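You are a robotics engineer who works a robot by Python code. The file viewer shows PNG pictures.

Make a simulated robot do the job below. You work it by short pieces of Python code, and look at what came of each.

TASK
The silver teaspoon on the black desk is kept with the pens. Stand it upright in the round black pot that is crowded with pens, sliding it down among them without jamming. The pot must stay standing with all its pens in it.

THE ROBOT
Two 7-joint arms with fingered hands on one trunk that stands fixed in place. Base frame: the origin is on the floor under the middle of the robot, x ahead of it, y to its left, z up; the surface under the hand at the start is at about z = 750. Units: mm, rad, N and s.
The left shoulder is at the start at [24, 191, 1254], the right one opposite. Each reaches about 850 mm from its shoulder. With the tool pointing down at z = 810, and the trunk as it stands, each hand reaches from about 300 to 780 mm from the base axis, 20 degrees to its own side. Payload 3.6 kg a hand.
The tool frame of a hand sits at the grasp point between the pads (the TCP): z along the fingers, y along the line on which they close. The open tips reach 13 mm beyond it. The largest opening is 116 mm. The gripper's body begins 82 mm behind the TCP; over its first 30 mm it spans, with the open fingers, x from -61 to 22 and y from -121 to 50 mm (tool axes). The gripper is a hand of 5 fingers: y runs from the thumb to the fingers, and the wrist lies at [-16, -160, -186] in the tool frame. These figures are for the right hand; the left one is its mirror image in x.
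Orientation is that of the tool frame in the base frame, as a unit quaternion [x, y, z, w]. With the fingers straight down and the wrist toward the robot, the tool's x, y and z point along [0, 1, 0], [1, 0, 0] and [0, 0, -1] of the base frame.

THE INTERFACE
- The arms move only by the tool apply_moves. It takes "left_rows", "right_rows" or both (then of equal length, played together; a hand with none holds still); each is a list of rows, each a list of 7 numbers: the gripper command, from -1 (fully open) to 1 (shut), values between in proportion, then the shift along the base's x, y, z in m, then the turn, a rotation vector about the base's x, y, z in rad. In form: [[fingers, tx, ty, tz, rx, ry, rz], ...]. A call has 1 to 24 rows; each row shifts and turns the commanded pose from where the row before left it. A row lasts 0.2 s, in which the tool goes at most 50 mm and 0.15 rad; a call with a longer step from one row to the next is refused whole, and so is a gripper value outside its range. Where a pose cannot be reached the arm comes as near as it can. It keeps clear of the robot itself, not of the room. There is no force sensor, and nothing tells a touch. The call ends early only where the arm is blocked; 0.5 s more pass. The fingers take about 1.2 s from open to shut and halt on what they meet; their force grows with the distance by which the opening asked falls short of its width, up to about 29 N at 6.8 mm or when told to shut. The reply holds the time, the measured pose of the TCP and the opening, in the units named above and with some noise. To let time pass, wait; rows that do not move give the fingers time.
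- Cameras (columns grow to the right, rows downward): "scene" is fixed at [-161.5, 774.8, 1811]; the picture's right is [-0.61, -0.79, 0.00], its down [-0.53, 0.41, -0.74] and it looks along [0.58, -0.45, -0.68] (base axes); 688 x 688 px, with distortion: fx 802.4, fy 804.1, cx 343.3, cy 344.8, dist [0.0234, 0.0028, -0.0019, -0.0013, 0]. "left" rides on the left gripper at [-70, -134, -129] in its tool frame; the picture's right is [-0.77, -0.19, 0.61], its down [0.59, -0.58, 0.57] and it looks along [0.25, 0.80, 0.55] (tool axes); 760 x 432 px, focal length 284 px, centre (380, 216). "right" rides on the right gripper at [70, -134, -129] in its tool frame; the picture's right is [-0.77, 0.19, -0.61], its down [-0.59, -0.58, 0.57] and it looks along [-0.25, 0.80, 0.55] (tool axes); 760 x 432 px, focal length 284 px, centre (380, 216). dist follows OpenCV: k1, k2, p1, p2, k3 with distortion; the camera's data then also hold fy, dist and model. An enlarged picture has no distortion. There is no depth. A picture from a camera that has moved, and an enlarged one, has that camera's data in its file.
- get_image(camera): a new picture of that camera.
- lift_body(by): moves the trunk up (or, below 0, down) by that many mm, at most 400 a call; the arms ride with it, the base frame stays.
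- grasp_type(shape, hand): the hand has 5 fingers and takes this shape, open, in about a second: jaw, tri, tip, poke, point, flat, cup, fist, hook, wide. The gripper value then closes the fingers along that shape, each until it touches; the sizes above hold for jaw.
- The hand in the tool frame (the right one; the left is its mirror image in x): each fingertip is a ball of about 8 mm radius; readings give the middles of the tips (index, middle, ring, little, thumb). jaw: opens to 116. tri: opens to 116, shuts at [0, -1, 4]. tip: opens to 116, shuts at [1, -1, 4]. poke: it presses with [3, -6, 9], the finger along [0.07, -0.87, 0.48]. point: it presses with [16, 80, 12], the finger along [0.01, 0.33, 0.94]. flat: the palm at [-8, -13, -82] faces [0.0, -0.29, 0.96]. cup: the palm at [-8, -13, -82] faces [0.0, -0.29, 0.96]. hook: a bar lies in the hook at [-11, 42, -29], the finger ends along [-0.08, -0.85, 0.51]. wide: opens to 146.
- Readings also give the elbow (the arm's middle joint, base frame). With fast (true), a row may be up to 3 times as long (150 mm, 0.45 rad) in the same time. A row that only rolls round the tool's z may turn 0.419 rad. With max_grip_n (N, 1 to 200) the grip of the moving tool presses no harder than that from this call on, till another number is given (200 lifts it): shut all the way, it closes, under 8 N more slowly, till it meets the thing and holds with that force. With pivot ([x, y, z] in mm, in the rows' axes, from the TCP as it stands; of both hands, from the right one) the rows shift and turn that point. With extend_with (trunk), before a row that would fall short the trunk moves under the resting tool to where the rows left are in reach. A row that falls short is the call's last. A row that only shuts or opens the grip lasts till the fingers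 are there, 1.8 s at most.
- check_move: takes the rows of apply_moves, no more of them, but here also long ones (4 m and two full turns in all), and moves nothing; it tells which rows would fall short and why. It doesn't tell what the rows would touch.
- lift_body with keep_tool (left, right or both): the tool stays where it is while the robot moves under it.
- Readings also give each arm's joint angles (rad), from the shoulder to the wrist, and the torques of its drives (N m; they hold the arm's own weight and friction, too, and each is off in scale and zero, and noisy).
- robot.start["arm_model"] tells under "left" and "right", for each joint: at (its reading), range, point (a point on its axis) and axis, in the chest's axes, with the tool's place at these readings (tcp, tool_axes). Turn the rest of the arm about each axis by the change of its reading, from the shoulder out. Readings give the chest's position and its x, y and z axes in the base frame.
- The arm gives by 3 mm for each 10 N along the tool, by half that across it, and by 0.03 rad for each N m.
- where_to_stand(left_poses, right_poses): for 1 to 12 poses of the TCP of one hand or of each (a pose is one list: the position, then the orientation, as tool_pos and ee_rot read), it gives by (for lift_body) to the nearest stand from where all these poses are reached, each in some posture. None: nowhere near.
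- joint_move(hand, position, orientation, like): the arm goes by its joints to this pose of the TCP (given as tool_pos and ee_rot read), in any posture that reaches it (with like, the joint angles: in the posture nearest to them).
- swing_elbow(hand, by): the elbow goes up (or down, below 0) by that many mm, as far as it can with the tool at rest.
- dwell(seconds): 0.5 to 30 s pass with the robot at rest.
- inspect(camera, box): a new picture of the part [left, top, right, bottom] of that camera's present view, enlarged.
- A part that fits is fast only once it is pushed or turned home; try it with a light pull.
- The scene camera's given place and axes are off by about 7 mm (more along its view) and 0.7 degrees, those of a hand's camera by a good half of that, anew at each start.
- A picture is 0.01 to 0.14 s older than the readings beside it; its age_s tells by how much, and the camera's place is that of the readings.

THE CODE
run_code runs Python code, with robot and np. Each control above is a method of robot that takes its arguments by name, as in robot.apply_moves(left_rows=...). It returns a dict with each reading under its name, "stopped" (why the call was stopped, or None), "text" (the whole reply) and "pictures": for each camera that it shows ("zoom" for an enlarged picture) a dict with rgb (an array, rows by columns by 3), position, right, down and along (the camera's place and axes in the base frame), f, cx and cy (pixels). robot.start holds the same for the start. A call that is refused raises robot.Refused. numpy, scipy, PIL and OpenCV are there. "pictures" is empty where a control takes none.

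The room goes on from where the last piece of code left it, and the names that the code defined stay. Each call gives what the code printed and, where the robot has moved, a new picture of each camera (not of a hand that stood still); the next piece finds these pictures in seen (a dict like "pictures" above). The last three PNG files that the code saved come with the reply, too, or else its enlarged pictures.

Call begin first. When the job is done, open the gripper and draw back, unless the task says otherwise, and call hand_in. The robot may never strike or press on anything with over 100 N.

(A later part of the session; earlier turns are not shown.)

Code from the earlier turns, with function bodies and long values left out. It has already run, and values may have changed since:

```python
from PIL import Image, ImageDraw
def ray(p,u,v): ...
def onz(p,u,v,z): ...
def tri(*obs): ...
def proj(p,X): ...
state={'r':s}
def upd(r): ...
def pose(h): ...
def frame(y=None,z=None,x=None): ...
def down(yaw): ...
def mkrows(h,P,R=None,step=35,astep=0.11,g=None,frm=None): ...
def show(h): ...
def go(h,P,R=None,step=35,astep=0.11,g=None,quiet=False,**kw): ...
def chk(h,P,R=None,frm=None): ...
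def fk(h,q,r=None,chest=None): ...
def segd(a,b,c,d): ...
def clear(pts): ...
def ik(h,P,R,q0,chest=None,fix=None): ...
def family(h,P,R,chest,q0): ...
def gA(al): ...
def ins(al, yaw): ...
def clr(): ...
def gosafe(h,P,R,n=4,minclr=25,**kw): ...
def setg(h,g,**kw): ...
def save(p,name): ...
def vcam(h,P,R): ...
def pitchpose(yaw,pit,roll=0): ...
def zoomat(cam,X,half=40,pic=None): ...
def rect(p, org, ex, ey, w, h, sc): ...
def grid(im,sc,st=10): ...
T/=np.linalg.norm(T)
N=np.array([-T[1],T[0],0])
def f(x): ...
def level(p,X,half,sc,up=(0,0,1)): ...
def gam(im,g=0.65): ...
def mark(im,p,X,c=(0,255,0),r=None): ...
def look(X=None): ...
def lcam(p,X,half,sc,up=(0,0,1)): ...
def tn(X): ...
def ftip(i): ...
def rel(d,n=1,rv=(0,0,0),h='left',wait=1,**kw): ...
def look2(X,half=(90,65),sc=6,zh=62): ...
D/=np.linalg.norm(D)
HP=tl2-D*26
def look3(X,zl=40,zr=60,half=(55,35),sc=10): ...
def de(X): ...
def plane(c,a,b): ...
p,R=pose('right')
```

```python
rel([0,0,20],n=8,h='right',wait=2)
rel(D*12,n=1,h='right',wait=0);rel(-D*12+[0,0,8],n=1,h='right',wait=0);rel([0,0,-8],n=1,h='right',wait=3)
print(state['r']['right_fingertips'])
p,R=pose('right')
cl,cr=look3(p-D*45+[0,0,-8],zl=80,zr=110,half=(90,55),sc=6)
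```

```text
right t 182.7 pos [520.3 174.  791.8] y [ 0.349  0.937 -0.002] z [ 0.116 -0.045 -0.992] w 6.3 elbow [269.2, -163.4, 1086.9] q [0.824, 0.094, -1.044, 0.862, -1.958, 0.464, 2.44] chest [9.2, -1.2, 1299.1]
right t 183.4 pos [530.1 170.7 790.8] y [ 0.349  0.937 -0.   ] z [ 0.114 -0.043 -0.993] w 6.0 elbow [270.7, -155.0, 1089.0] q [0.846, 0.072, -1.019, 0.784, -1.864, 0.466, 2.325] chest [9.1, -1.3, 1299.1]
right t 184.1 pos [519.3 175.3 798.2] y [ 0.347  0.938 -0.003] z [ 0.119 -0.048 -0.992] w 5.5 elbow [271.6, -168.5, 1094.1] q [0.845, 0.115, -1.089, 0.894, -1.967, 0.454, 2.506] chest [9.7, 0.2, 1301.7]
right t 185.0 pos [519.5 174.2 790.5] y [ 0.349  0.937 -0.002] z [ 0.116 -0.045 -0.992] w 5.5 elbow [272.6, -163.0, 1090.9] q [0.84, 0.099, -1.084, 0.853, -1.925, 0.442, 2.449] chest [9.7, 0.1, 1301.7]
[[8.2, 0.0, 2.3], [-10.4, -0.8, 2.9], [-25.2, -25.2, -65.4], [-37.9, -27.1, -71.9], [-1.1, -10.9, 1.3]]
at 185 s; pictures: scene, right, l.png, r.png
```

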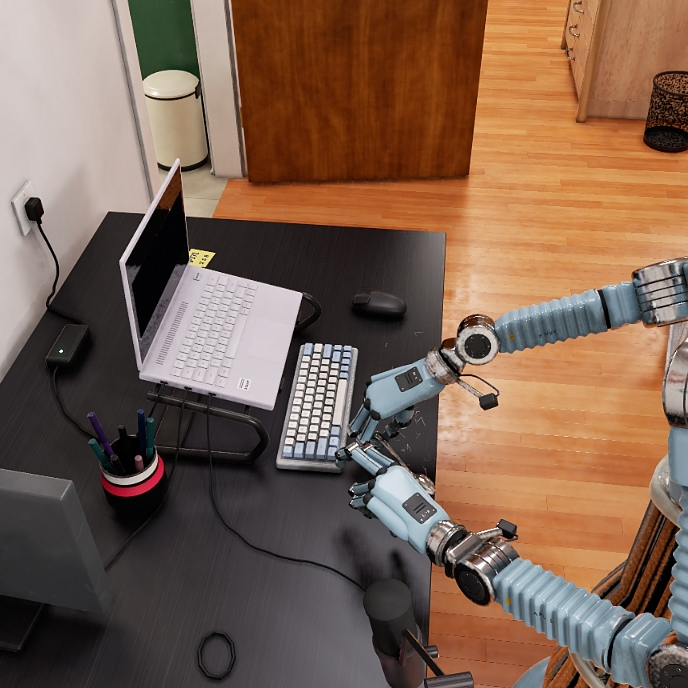

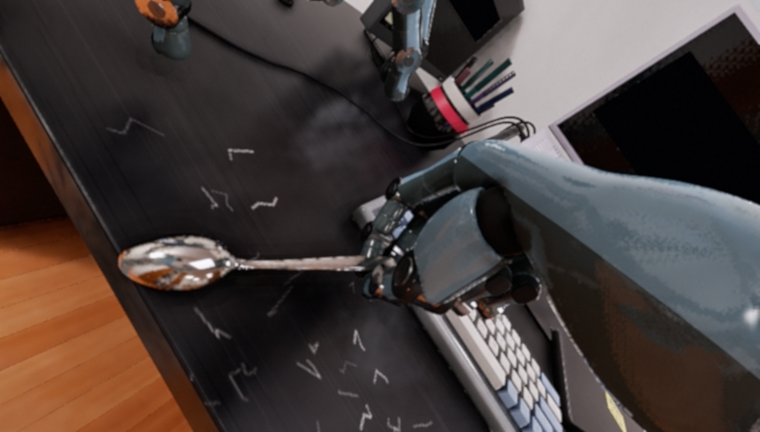

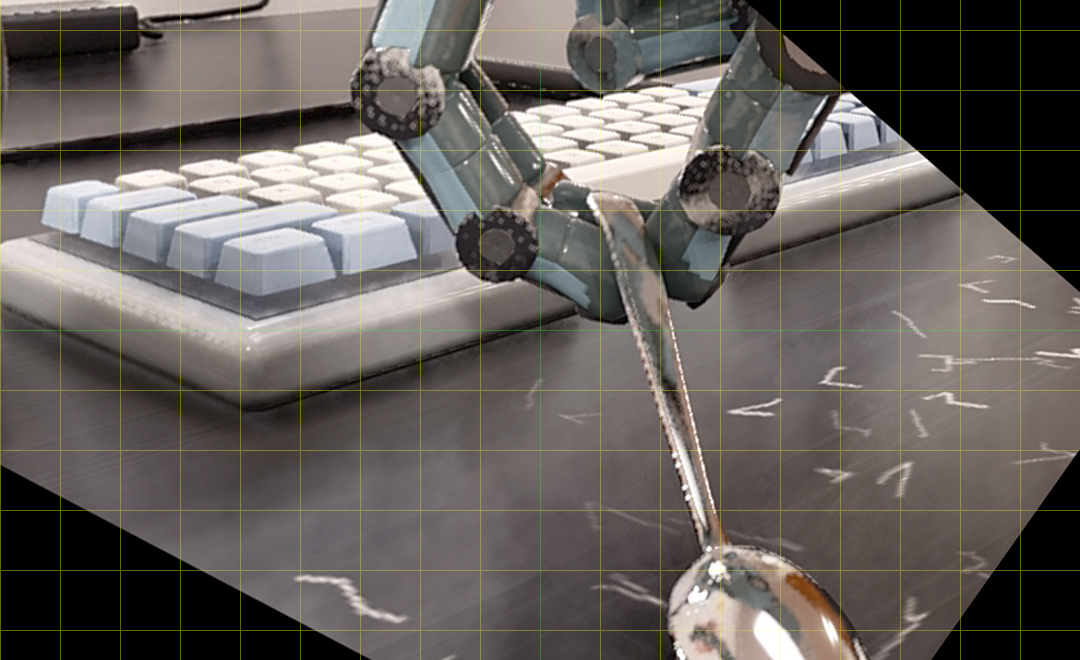

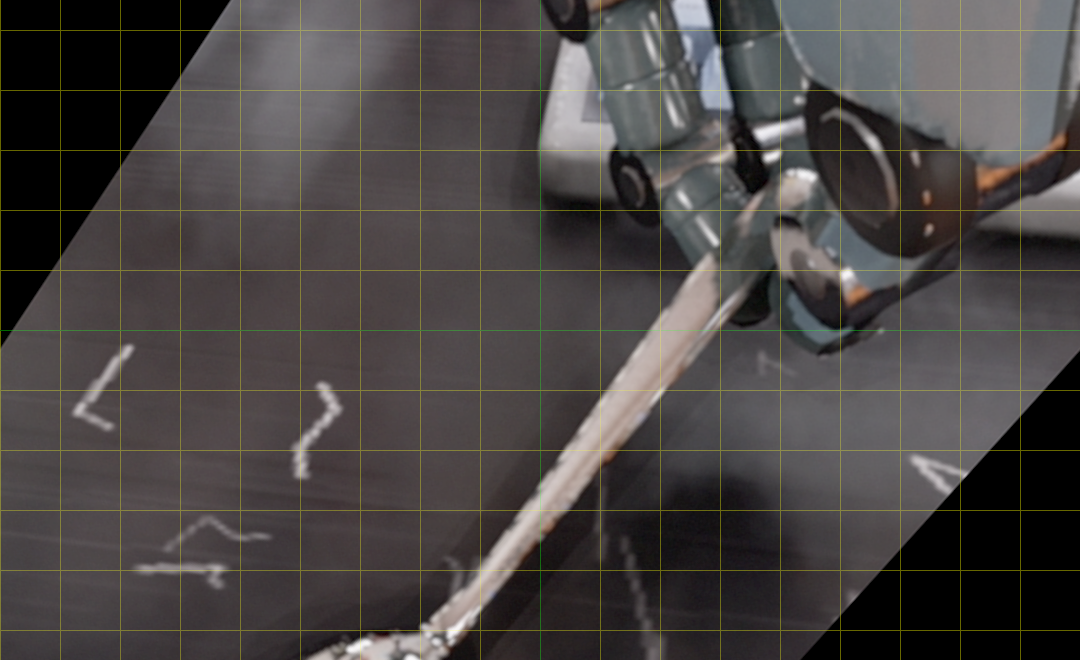

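```python
Lf=robot.get_image(camera='left')['pictures']['left'];save(Lf,'lf.png')
X0=np.array([450,170,765.])
cl,cr=look3(X0,zl=110,zr=130,half=(100,60),sc=5)
```

```text
at 185 s; pictures: lf.png, l.png, r.png
```

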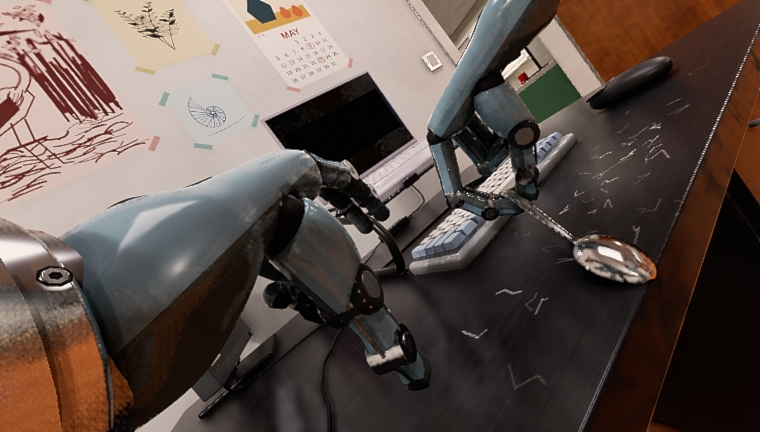

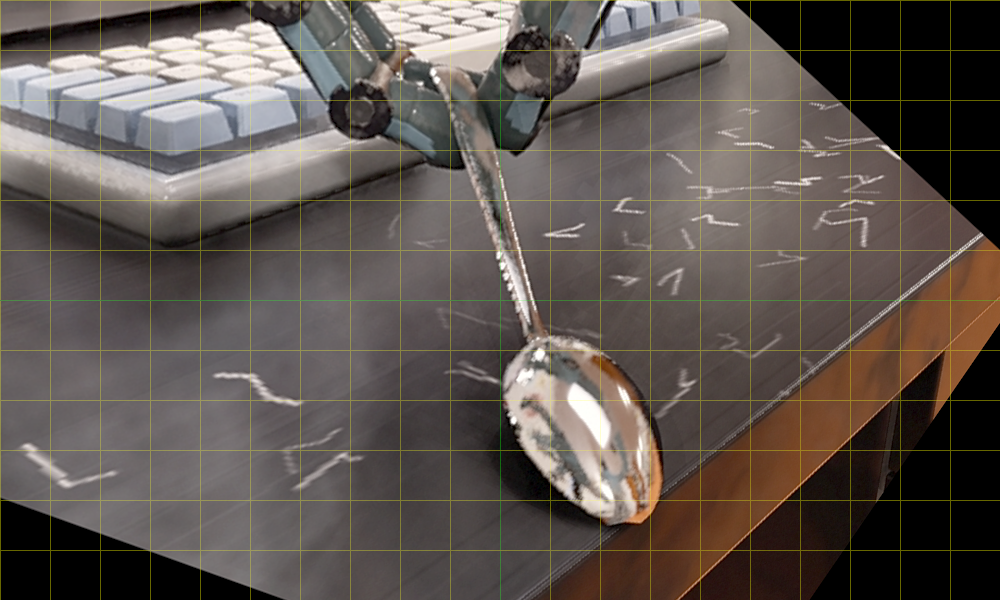

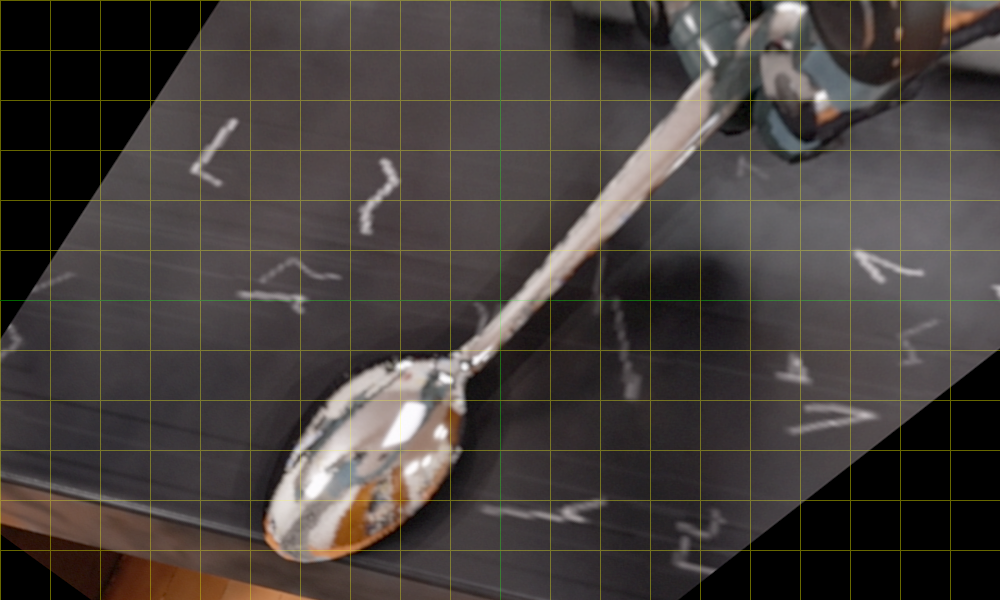

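```python
for nm,a,b in (('tip',(632,523),(280,550)),('neck',(538,338),(468,362)),('tail',(450,68),(795,5)),('mark~',(216,376),(384,160)),('markL',(65,484),(195,168)),('mark1',(681,270),(873,415))):
    X,res=tri((cl,*a),(cr,*b));print(nm,X,res,'N',X@N)
print('edge N',onz(cl,700,465,750)@N,onz(cl,900,300,750)@N,onz(cr,150,510,750)@N)
p,R=pose('right');print([p+R.apply(t) for t in np.array(state['r']['right_fingertips'])[[0,1,4]]])
```

```text
tip [391.971 153.232 750.698] [1.0, 1.0] N 383.4774623092864
neck [438.372 163.302 761.583] [0.5, 0.5] N 423.09949787576653
tail [525.005 177.395 797.193] [3.1, 3.1] N 493.7067137583985
mark~ [453.408 228.97  750.271] [1.7, 1.7] N 480.5886313902604
markL [412.578 248.582 752.482] [1.8, 1.8] N 466.0951788611561
mark1 [508.916 116.967 744.153] [0.7, 0.7] N 439.2317393744036
edge N 385.3313163460704 384.7543862588167 384.82432582262237
[array([512.141, 176.936, 787.2  ]), array([529.226, 169.718, 788.915]), array([516.866, 163.547, 789.368])]
at 185 s; pictures: none, as the robot has not moved
```

```python
print('keyboard front',onz(cl,170,243,750),onz(cl,170,243,750)@N,onz(cl,500,135,750)@N)
def flatL(bear,al,pit=90):
    d=np.array([np.cos(np.radians(bear)),np.sin(np.radians(bear)),0]);e=np.array([-d[1],d[0],0])
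    t=np.radians(pit);y=np.cos(t)*e-np.sin(t)*np.array([0,0,1.]);w=-(np.sin(t)*e+np.cos(t)*np.array([0,0,1.]))
    a=np.radians(al);return frame(y=y,z=np.sin(a)*d+np.cos(a)*w)
for cz in (1300,1230):
  for bear,al in ((10,60),(30,55),(45,55)):
    print(cz,bear,al);
    R_=flatL(bear,al)
    for q3 in (-0.7,-0.4,-0.1,0.2):
        q,e,pts=ik('left',np.array([385,150,757.]),R_,np.array([-0.3,0.3,q3,1.8,0.5,-0.7,2.5]),[10,0,cz],(2,q3))
        if e<3: print('  q',q,'elb',pts[3].round(),'wr',pts[5].round(),'clr',round(clear(pts)))
rel(np.array([0.98,0.17,0])*5+[0,0,-18],n=14,h='right',wait=3)
X0=np.array([455,170,760.])
cl,cr=look3(X0,zl=110,zr=130,half=(100,60),sc=5)
```

```text
keyboard front [526.47  249.183 750.   ] 546.0941124561222 542.0228103652636
1300 10 60
  q [-0.335  0.268 -0.308  1.775  0.263 -0.623  2.982] elb [ -63.  263. 1008.] wr [204. 199. 917.] clr 144
  q [-0.336  0.267 -0.308  1.775  0.263 -0.623  2.982] elb [ -63.  263. 1008.] wr [204. 198. 917.] clr 144
  q [-0.382  0.033 -0.1    1.772  0.384 -0.706  2.586] elb [ -72.  196. 1002.] wr [204. 198. 917.] clr 154
  q [-0.365 -0.29   0.198  1.774  0.449 -0.85   2.132] elb [ -54.  106. 1009.] wr [204. 198. 917.] clr 154
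1300 30 55
  q [-0.418 -0.103 -0.14   1.773 -0.017 -0.628  2.982] elb [ -77.  152. 1007.] wr [198. 150. 917.] clr 202
  q [-0.418 -0.104 -0.139  1.773 -0.017 -0.628  2.982] elb [ -77.  151. 1007.] wr [198. 150. 917.] clr 202
  q [-0.423 -0.152 -0.099  1.773  0.015 -0.628  2.895] elb [ -76.  138. 1009.] wr [198. 150. 917.] clr 202
  q [-0.422 -0.381  0.108  1.773  0.164 -0.651  2.48 ] elb [ -61.   76. 1022.] wr [198. 150. 917.] clr 202
1300 45 55
1230 10 60
  q [-0.383  0.255 -0.255  2.045  0.257 -0.858  2.982] elb [-78. 260. 942.] wr [204. 198. 917.] clr 146
  q [-0.384  0.254 -0.255  2.045  0.257 -0.858  2.982] elb [-78. 260. 942.] wr [204. 198. 917.] clr 146
  q [-0.422  0.027 -0.1    2.043  0.316 -0.929  2.677] elb [-84. 193. 936.] wr [204. 198. 917.] clr 154
  q [-0.401 -0.381  0.198  2.044  0.346 -1.075  2.184] elb [-57.  78. 950.] wr [204. 198. 917.] clr 154
1230 30 55
  q [-0.466 -0.117 -0.173  2.043 -0.042 -0.856  2.982] elb [-90. 145. 942.] wr [198. 150. 917.] clr 202
  q [-0.466 -0.118 -0.173  2.043 -0.042 -0.856  2.982] elb [-90. 145. 942.] wr [198. 150. 917.] clr 202
  q [-0.483 -0.233 -0.1    2.042 -0.    -0.853  2.817] elb [-87. 112. 949.] wr [198. 150. 917.] clr 202
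  q [-0.491 -0.381 -0.001  2.041  0.054 -0.858  2.605] elb [-77.  71. 960.] wr [198. 150. 917.] clr 202
1230 45 55
right t 188.5 pos [523.4 176.4 772.8] y [ 0.347  0.938 -0.002] z [ 0.114 -0.045 -0.993] w 5.5 elbow [268.6, -142.9, 1090.4] q [0.843, 0.023, -1.038, 0.684, -1.765, 0.419, 2.211] chest [9.7, 0.1, 1301.7]
at 189 s; pictures: scene, right, l.png, r.png
```

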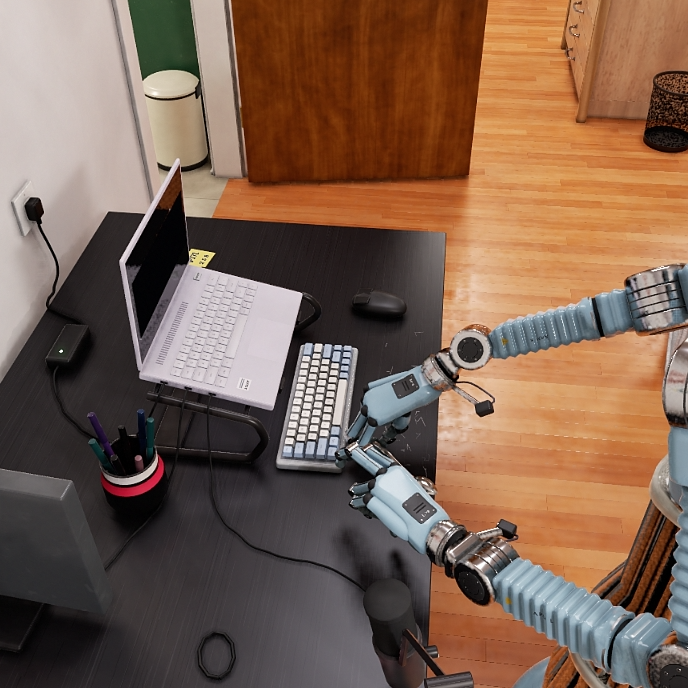

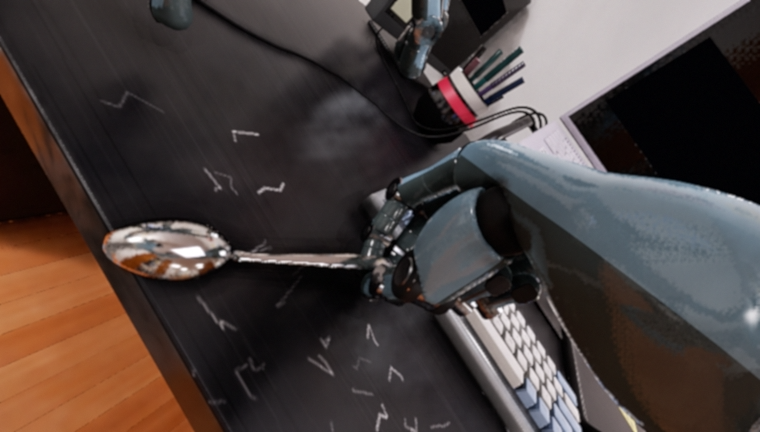

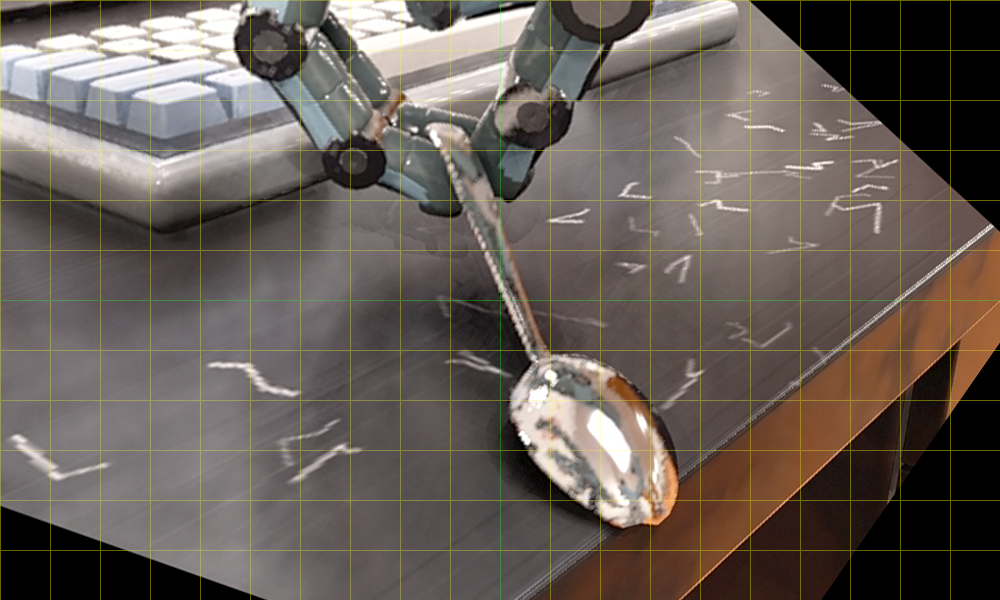

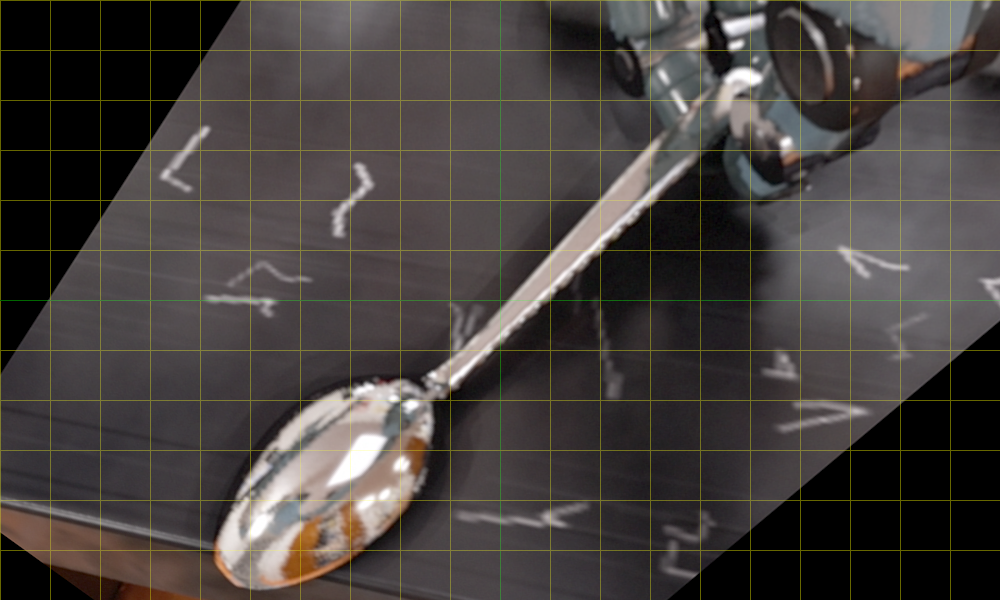

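```python
d10=np.array([0.985,0.17,0])
rel(-d10*10+[0,0,-6],n=12,h='right',wait=3)
X0=np.array([450,168,758.])
cl,cr=look3(X0,zl=110,zr=130,half=(100,60),sc=5)
```

```text
right t 191.6 pos [515.8 174.9 767. ] y [ 0.347  0.938 -0.002] z [ 0.114 -0.045 -0.993] w 5.5 elbow [262.2, -149.4, 1086.6] q [0.82, 0.04, -1.061, 0.728, -1.806, 0.405, 2.26] chest [9.7, 0.0, 1301.7]
at 192 s; pictures: scene, right, l.png, r.png
```

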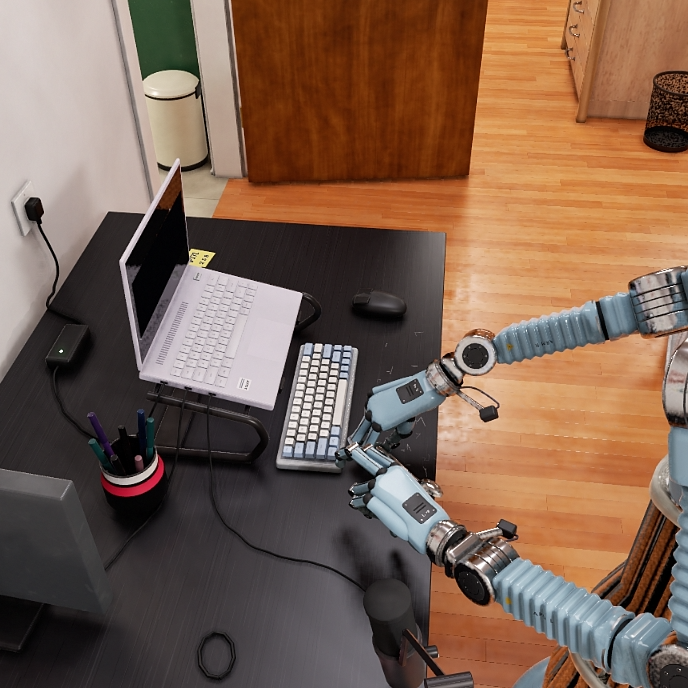

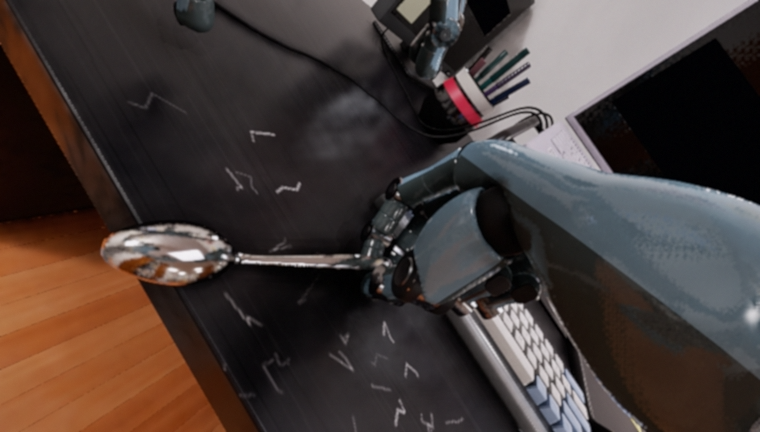

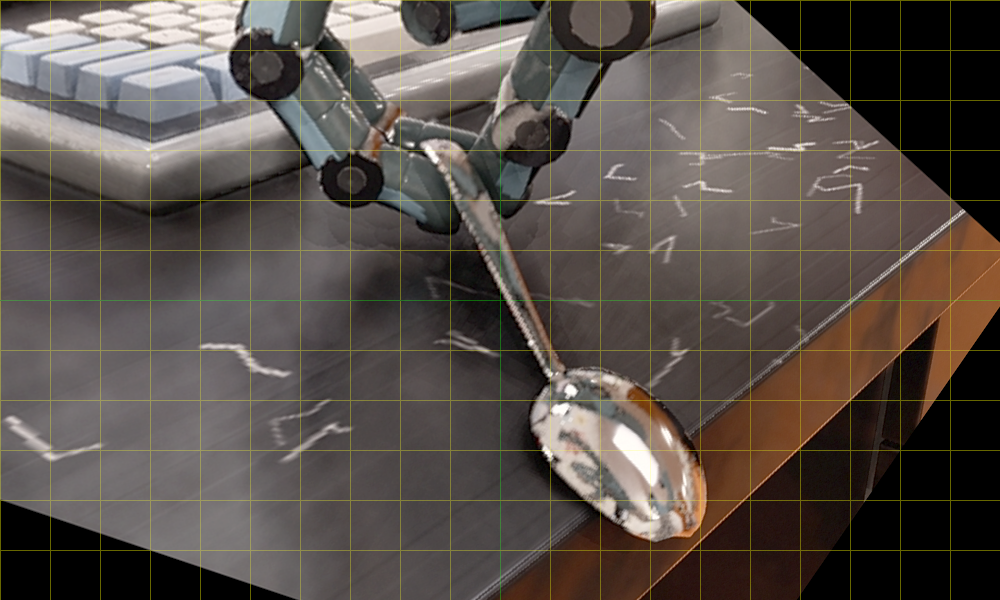

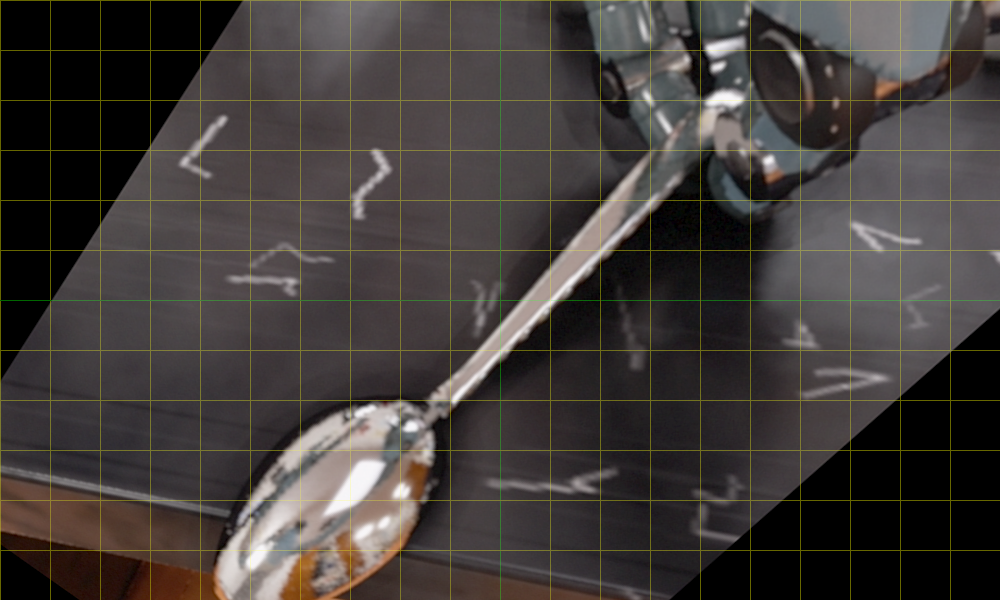

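```python
rel(-d10*10,n=12,h='right',wait=3)
def topview(pic,C,z,sc=6,w=170,h=90):
    return rect(pic,[C[0],C[1],z],N,T,int(w*sc),int(h*sc),sc)
def meas(C=(425,155)):
    a=zoomat('left',[C[0]-10,C[1],755],105);b=zoomat('right',[C[0]-15,C[1],755],135)
    C0=np.array([C[0],C[1],0.]);C0=C0+N*(425-C0@N)
    Image.fromarray(gam(np.vstack([grid(topview(a,C0,750),6),grid(topview(b,C0,750),6)]))).save('top.png')
    X0=np.array([C[0],C[1],756.]);half=(100,60)
    Image.fromarray(gam(level(a,X0,half,5))).save('l.png');Image.fromarray(gam(level(b,X0,half,5))).save('r.png')
    return lcam(a,X0,half,5),lcam(b,X0,half,5)
cl,cr=meas()
```

```text
right t 194.7 pos [504.7 173.5 767. ] y [ 0.347  0.938 -0.002] z [ 0.114 -0.045 -0.993] w 5.4 elbow [257.4, -159.8, 1080.9] q [0.798, 0.077, -1.091, 0.815, -1.904, 0.4, 2.386] chest [9.7, 0.0, 1301.7]
at 195 s; pictures: scene, right, top.png, l.png, r.png
```

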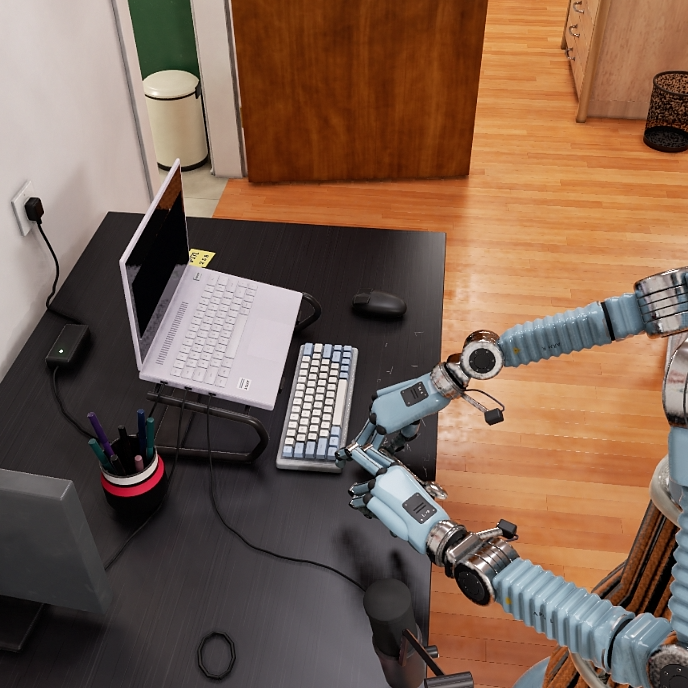

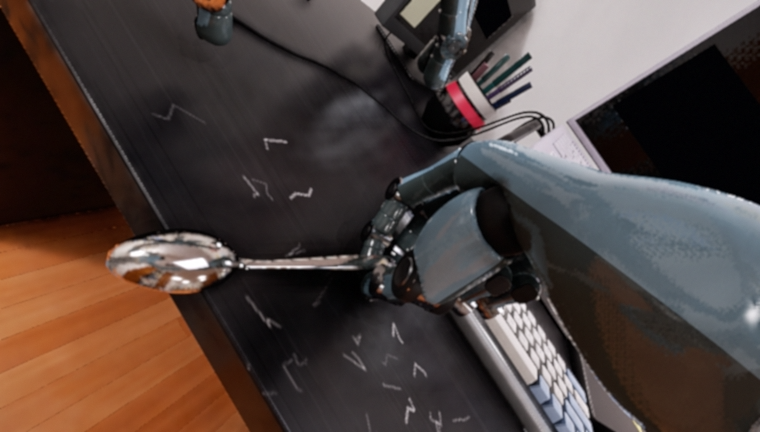

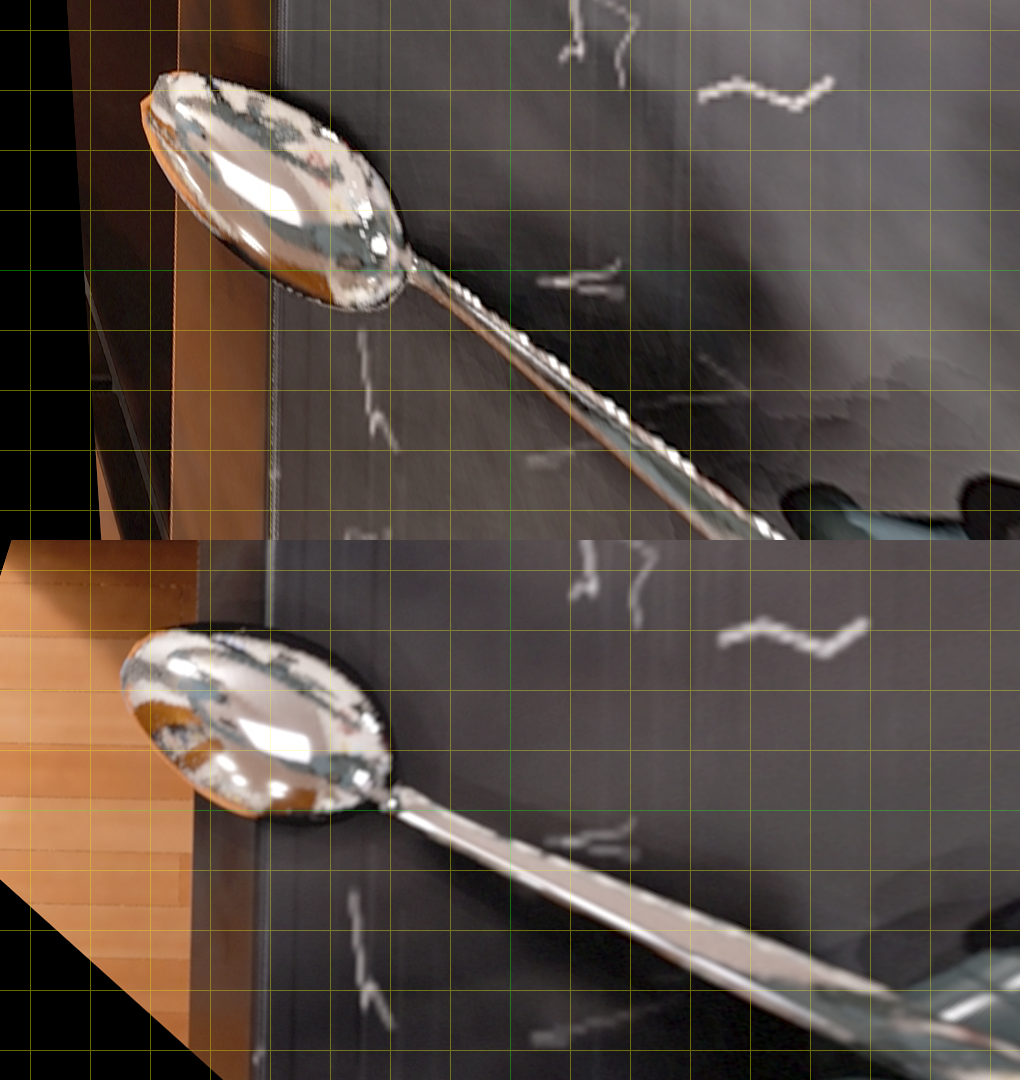

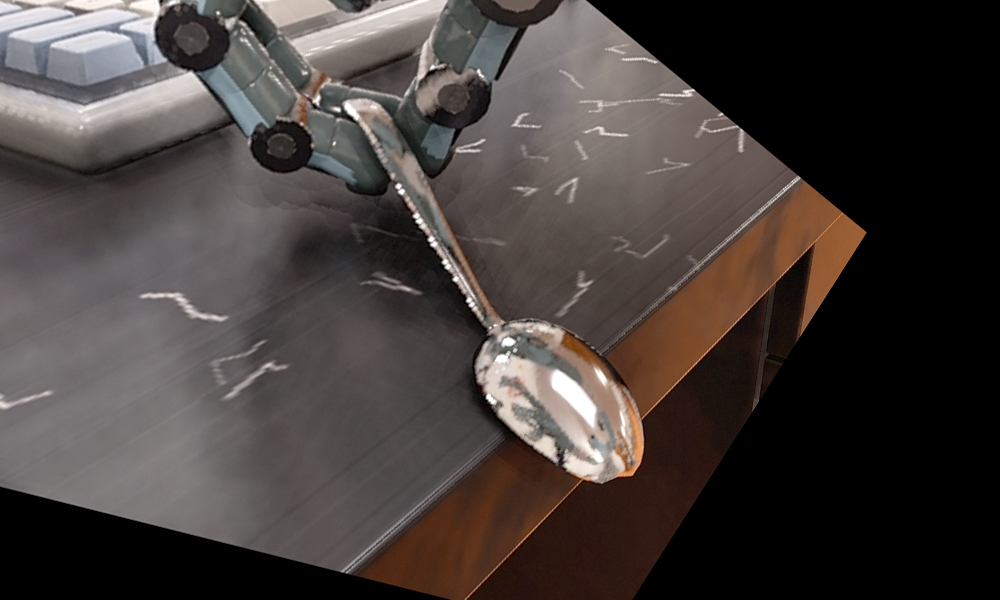

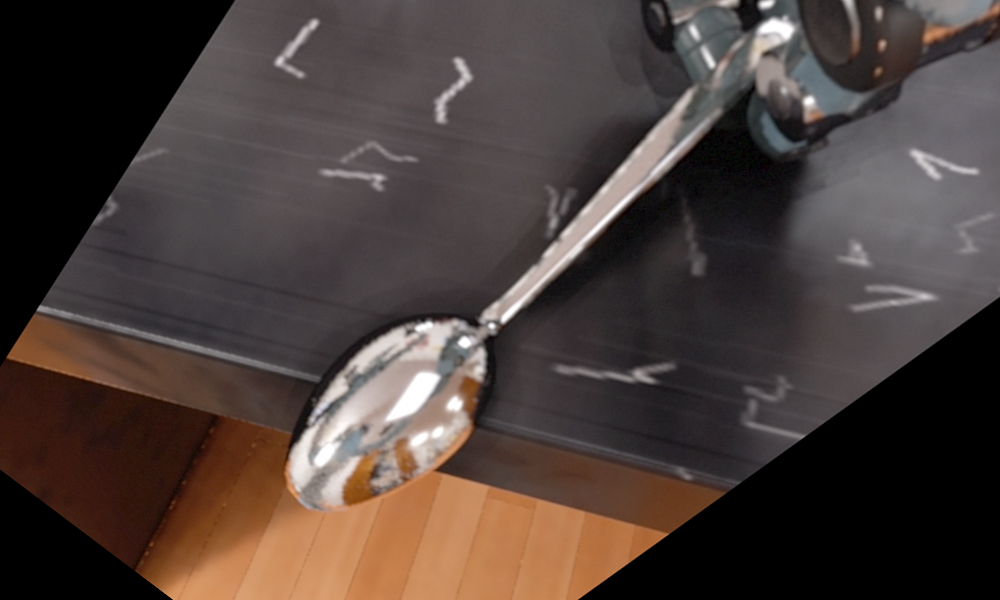

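```python
d16=np.array([0.96,0.28,0])
rel(-d16*6,n=9,h='right',wait=3)
cl,cr=meas()
```

```text
right t 197.2 pos [501.  172.4 767.1] y [ 0.347  0.938 -0.002] z [ 0.114 -0.045 -0.993] w 5.4 elbow [258.7, -165.8, 1076.9] q [0.784, 0.096, -1.1, 0.86, -1.96, 0.403, 2.445] chest [9.7, 0.1, 1301.7]
at 197 s; pictures: scene, right, top.png, l.png, r.png
```

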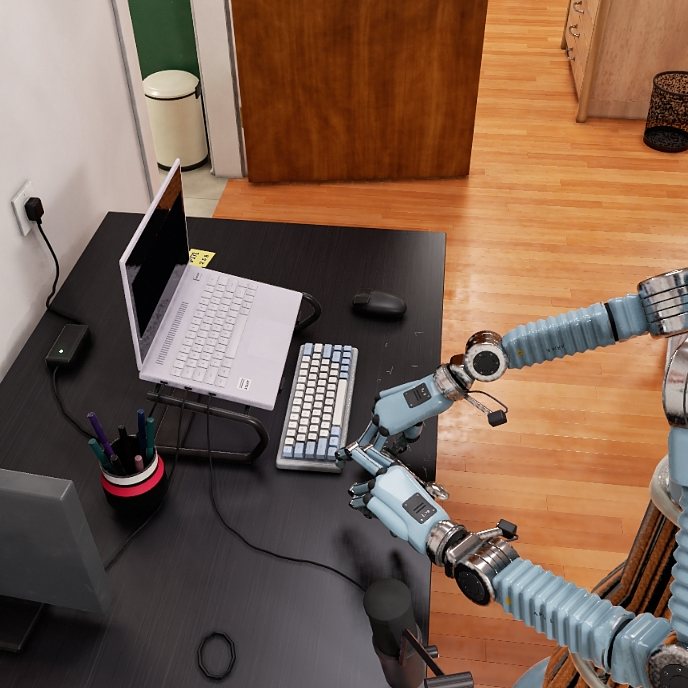

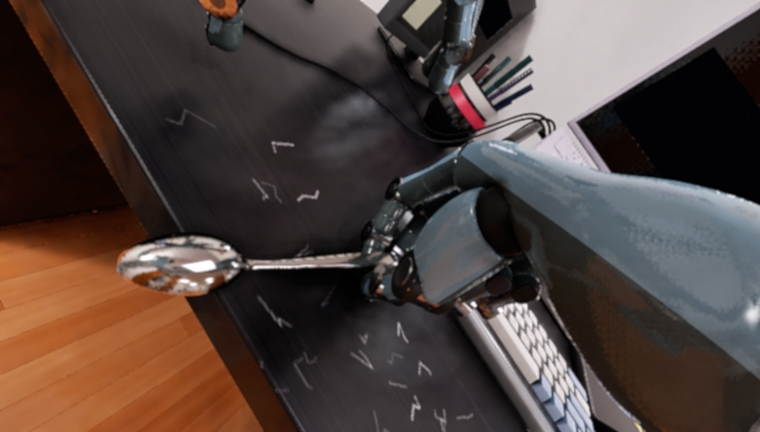

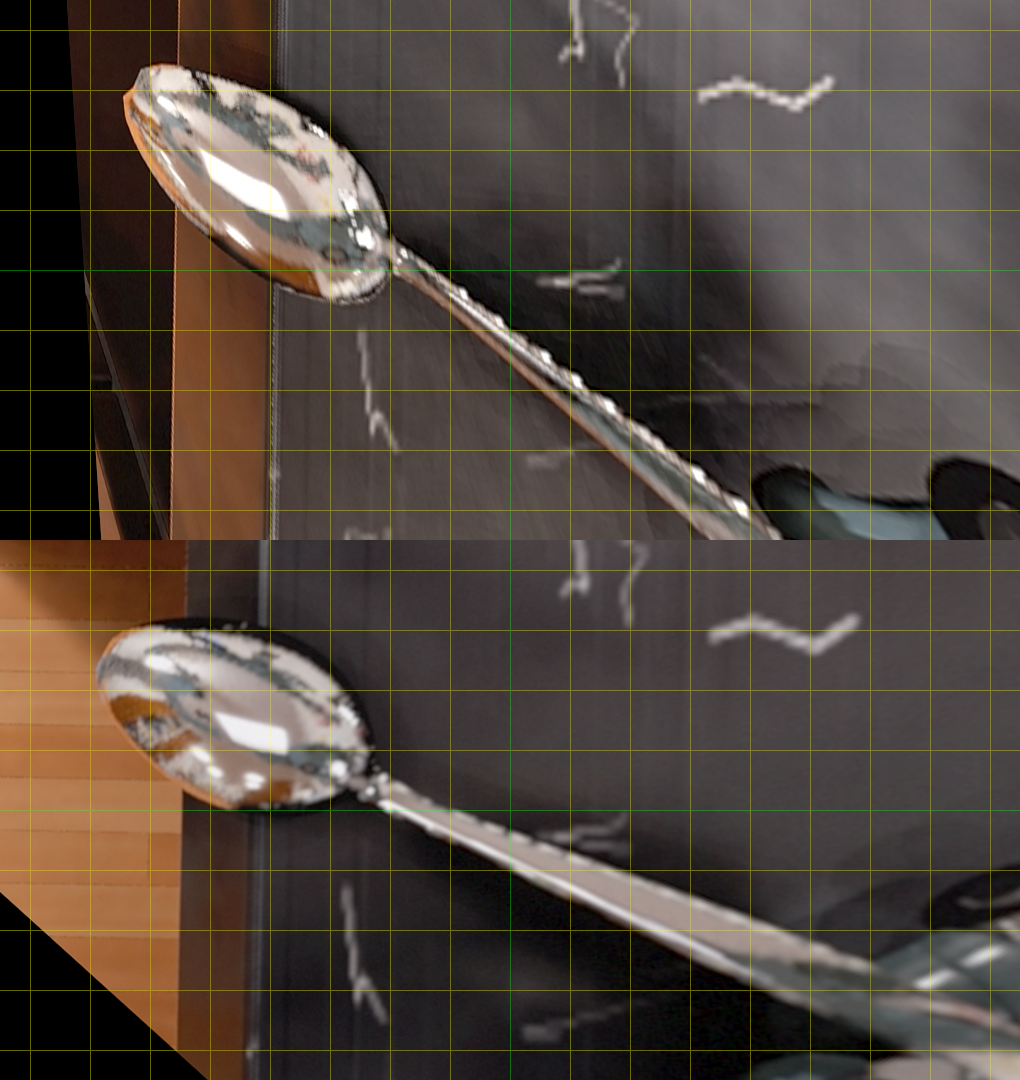

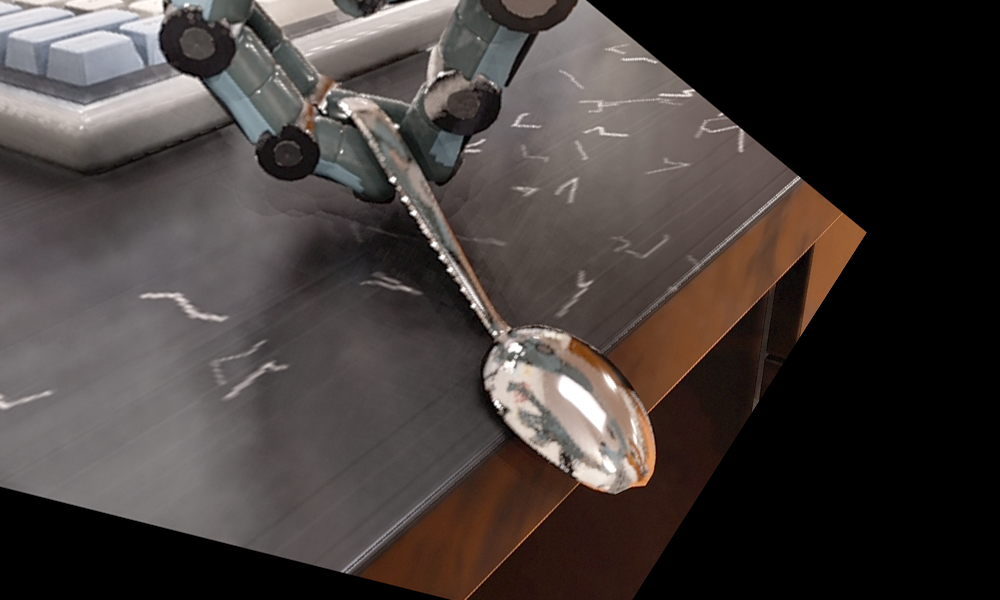

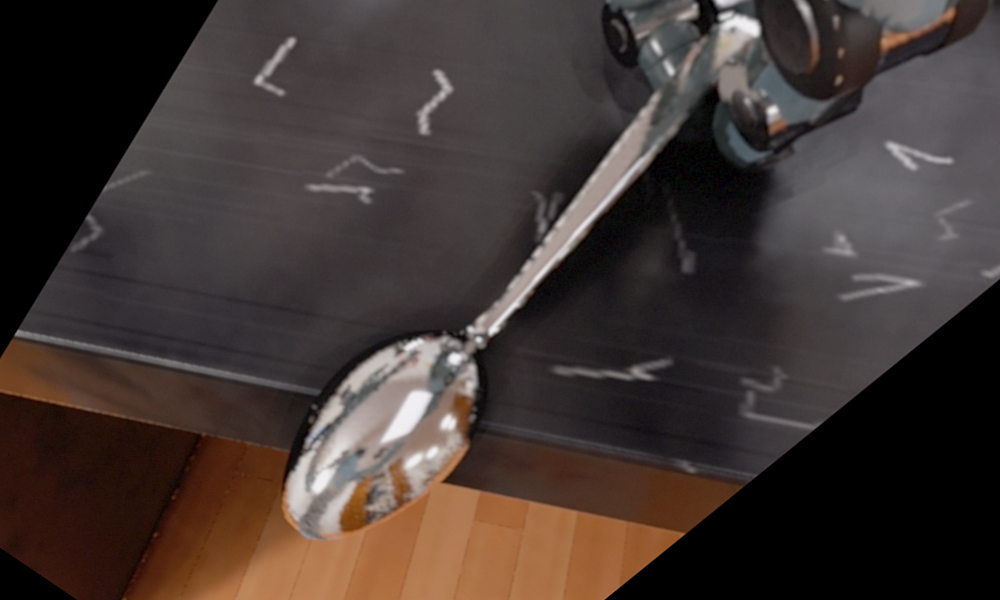

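```python
rel(-d16*3,n=5,h='right',wait=3)
cl,cr=meas()
```

```text
right t 198.9 pos [498.  170.1 765.8] y [ 0.347  0.938 -0.002] z [ 0.114 -0.045 -0.993] w 5.4 elbow [256.7, -170.0, 1076.6] q [0.777, 0.103, -1.101, 0.876, -1.977, 0.403, 2.463] chest [9.7, 0.0, 1301.7]
at 199 s; pictures: scene, top.png, l.png, r.png
```

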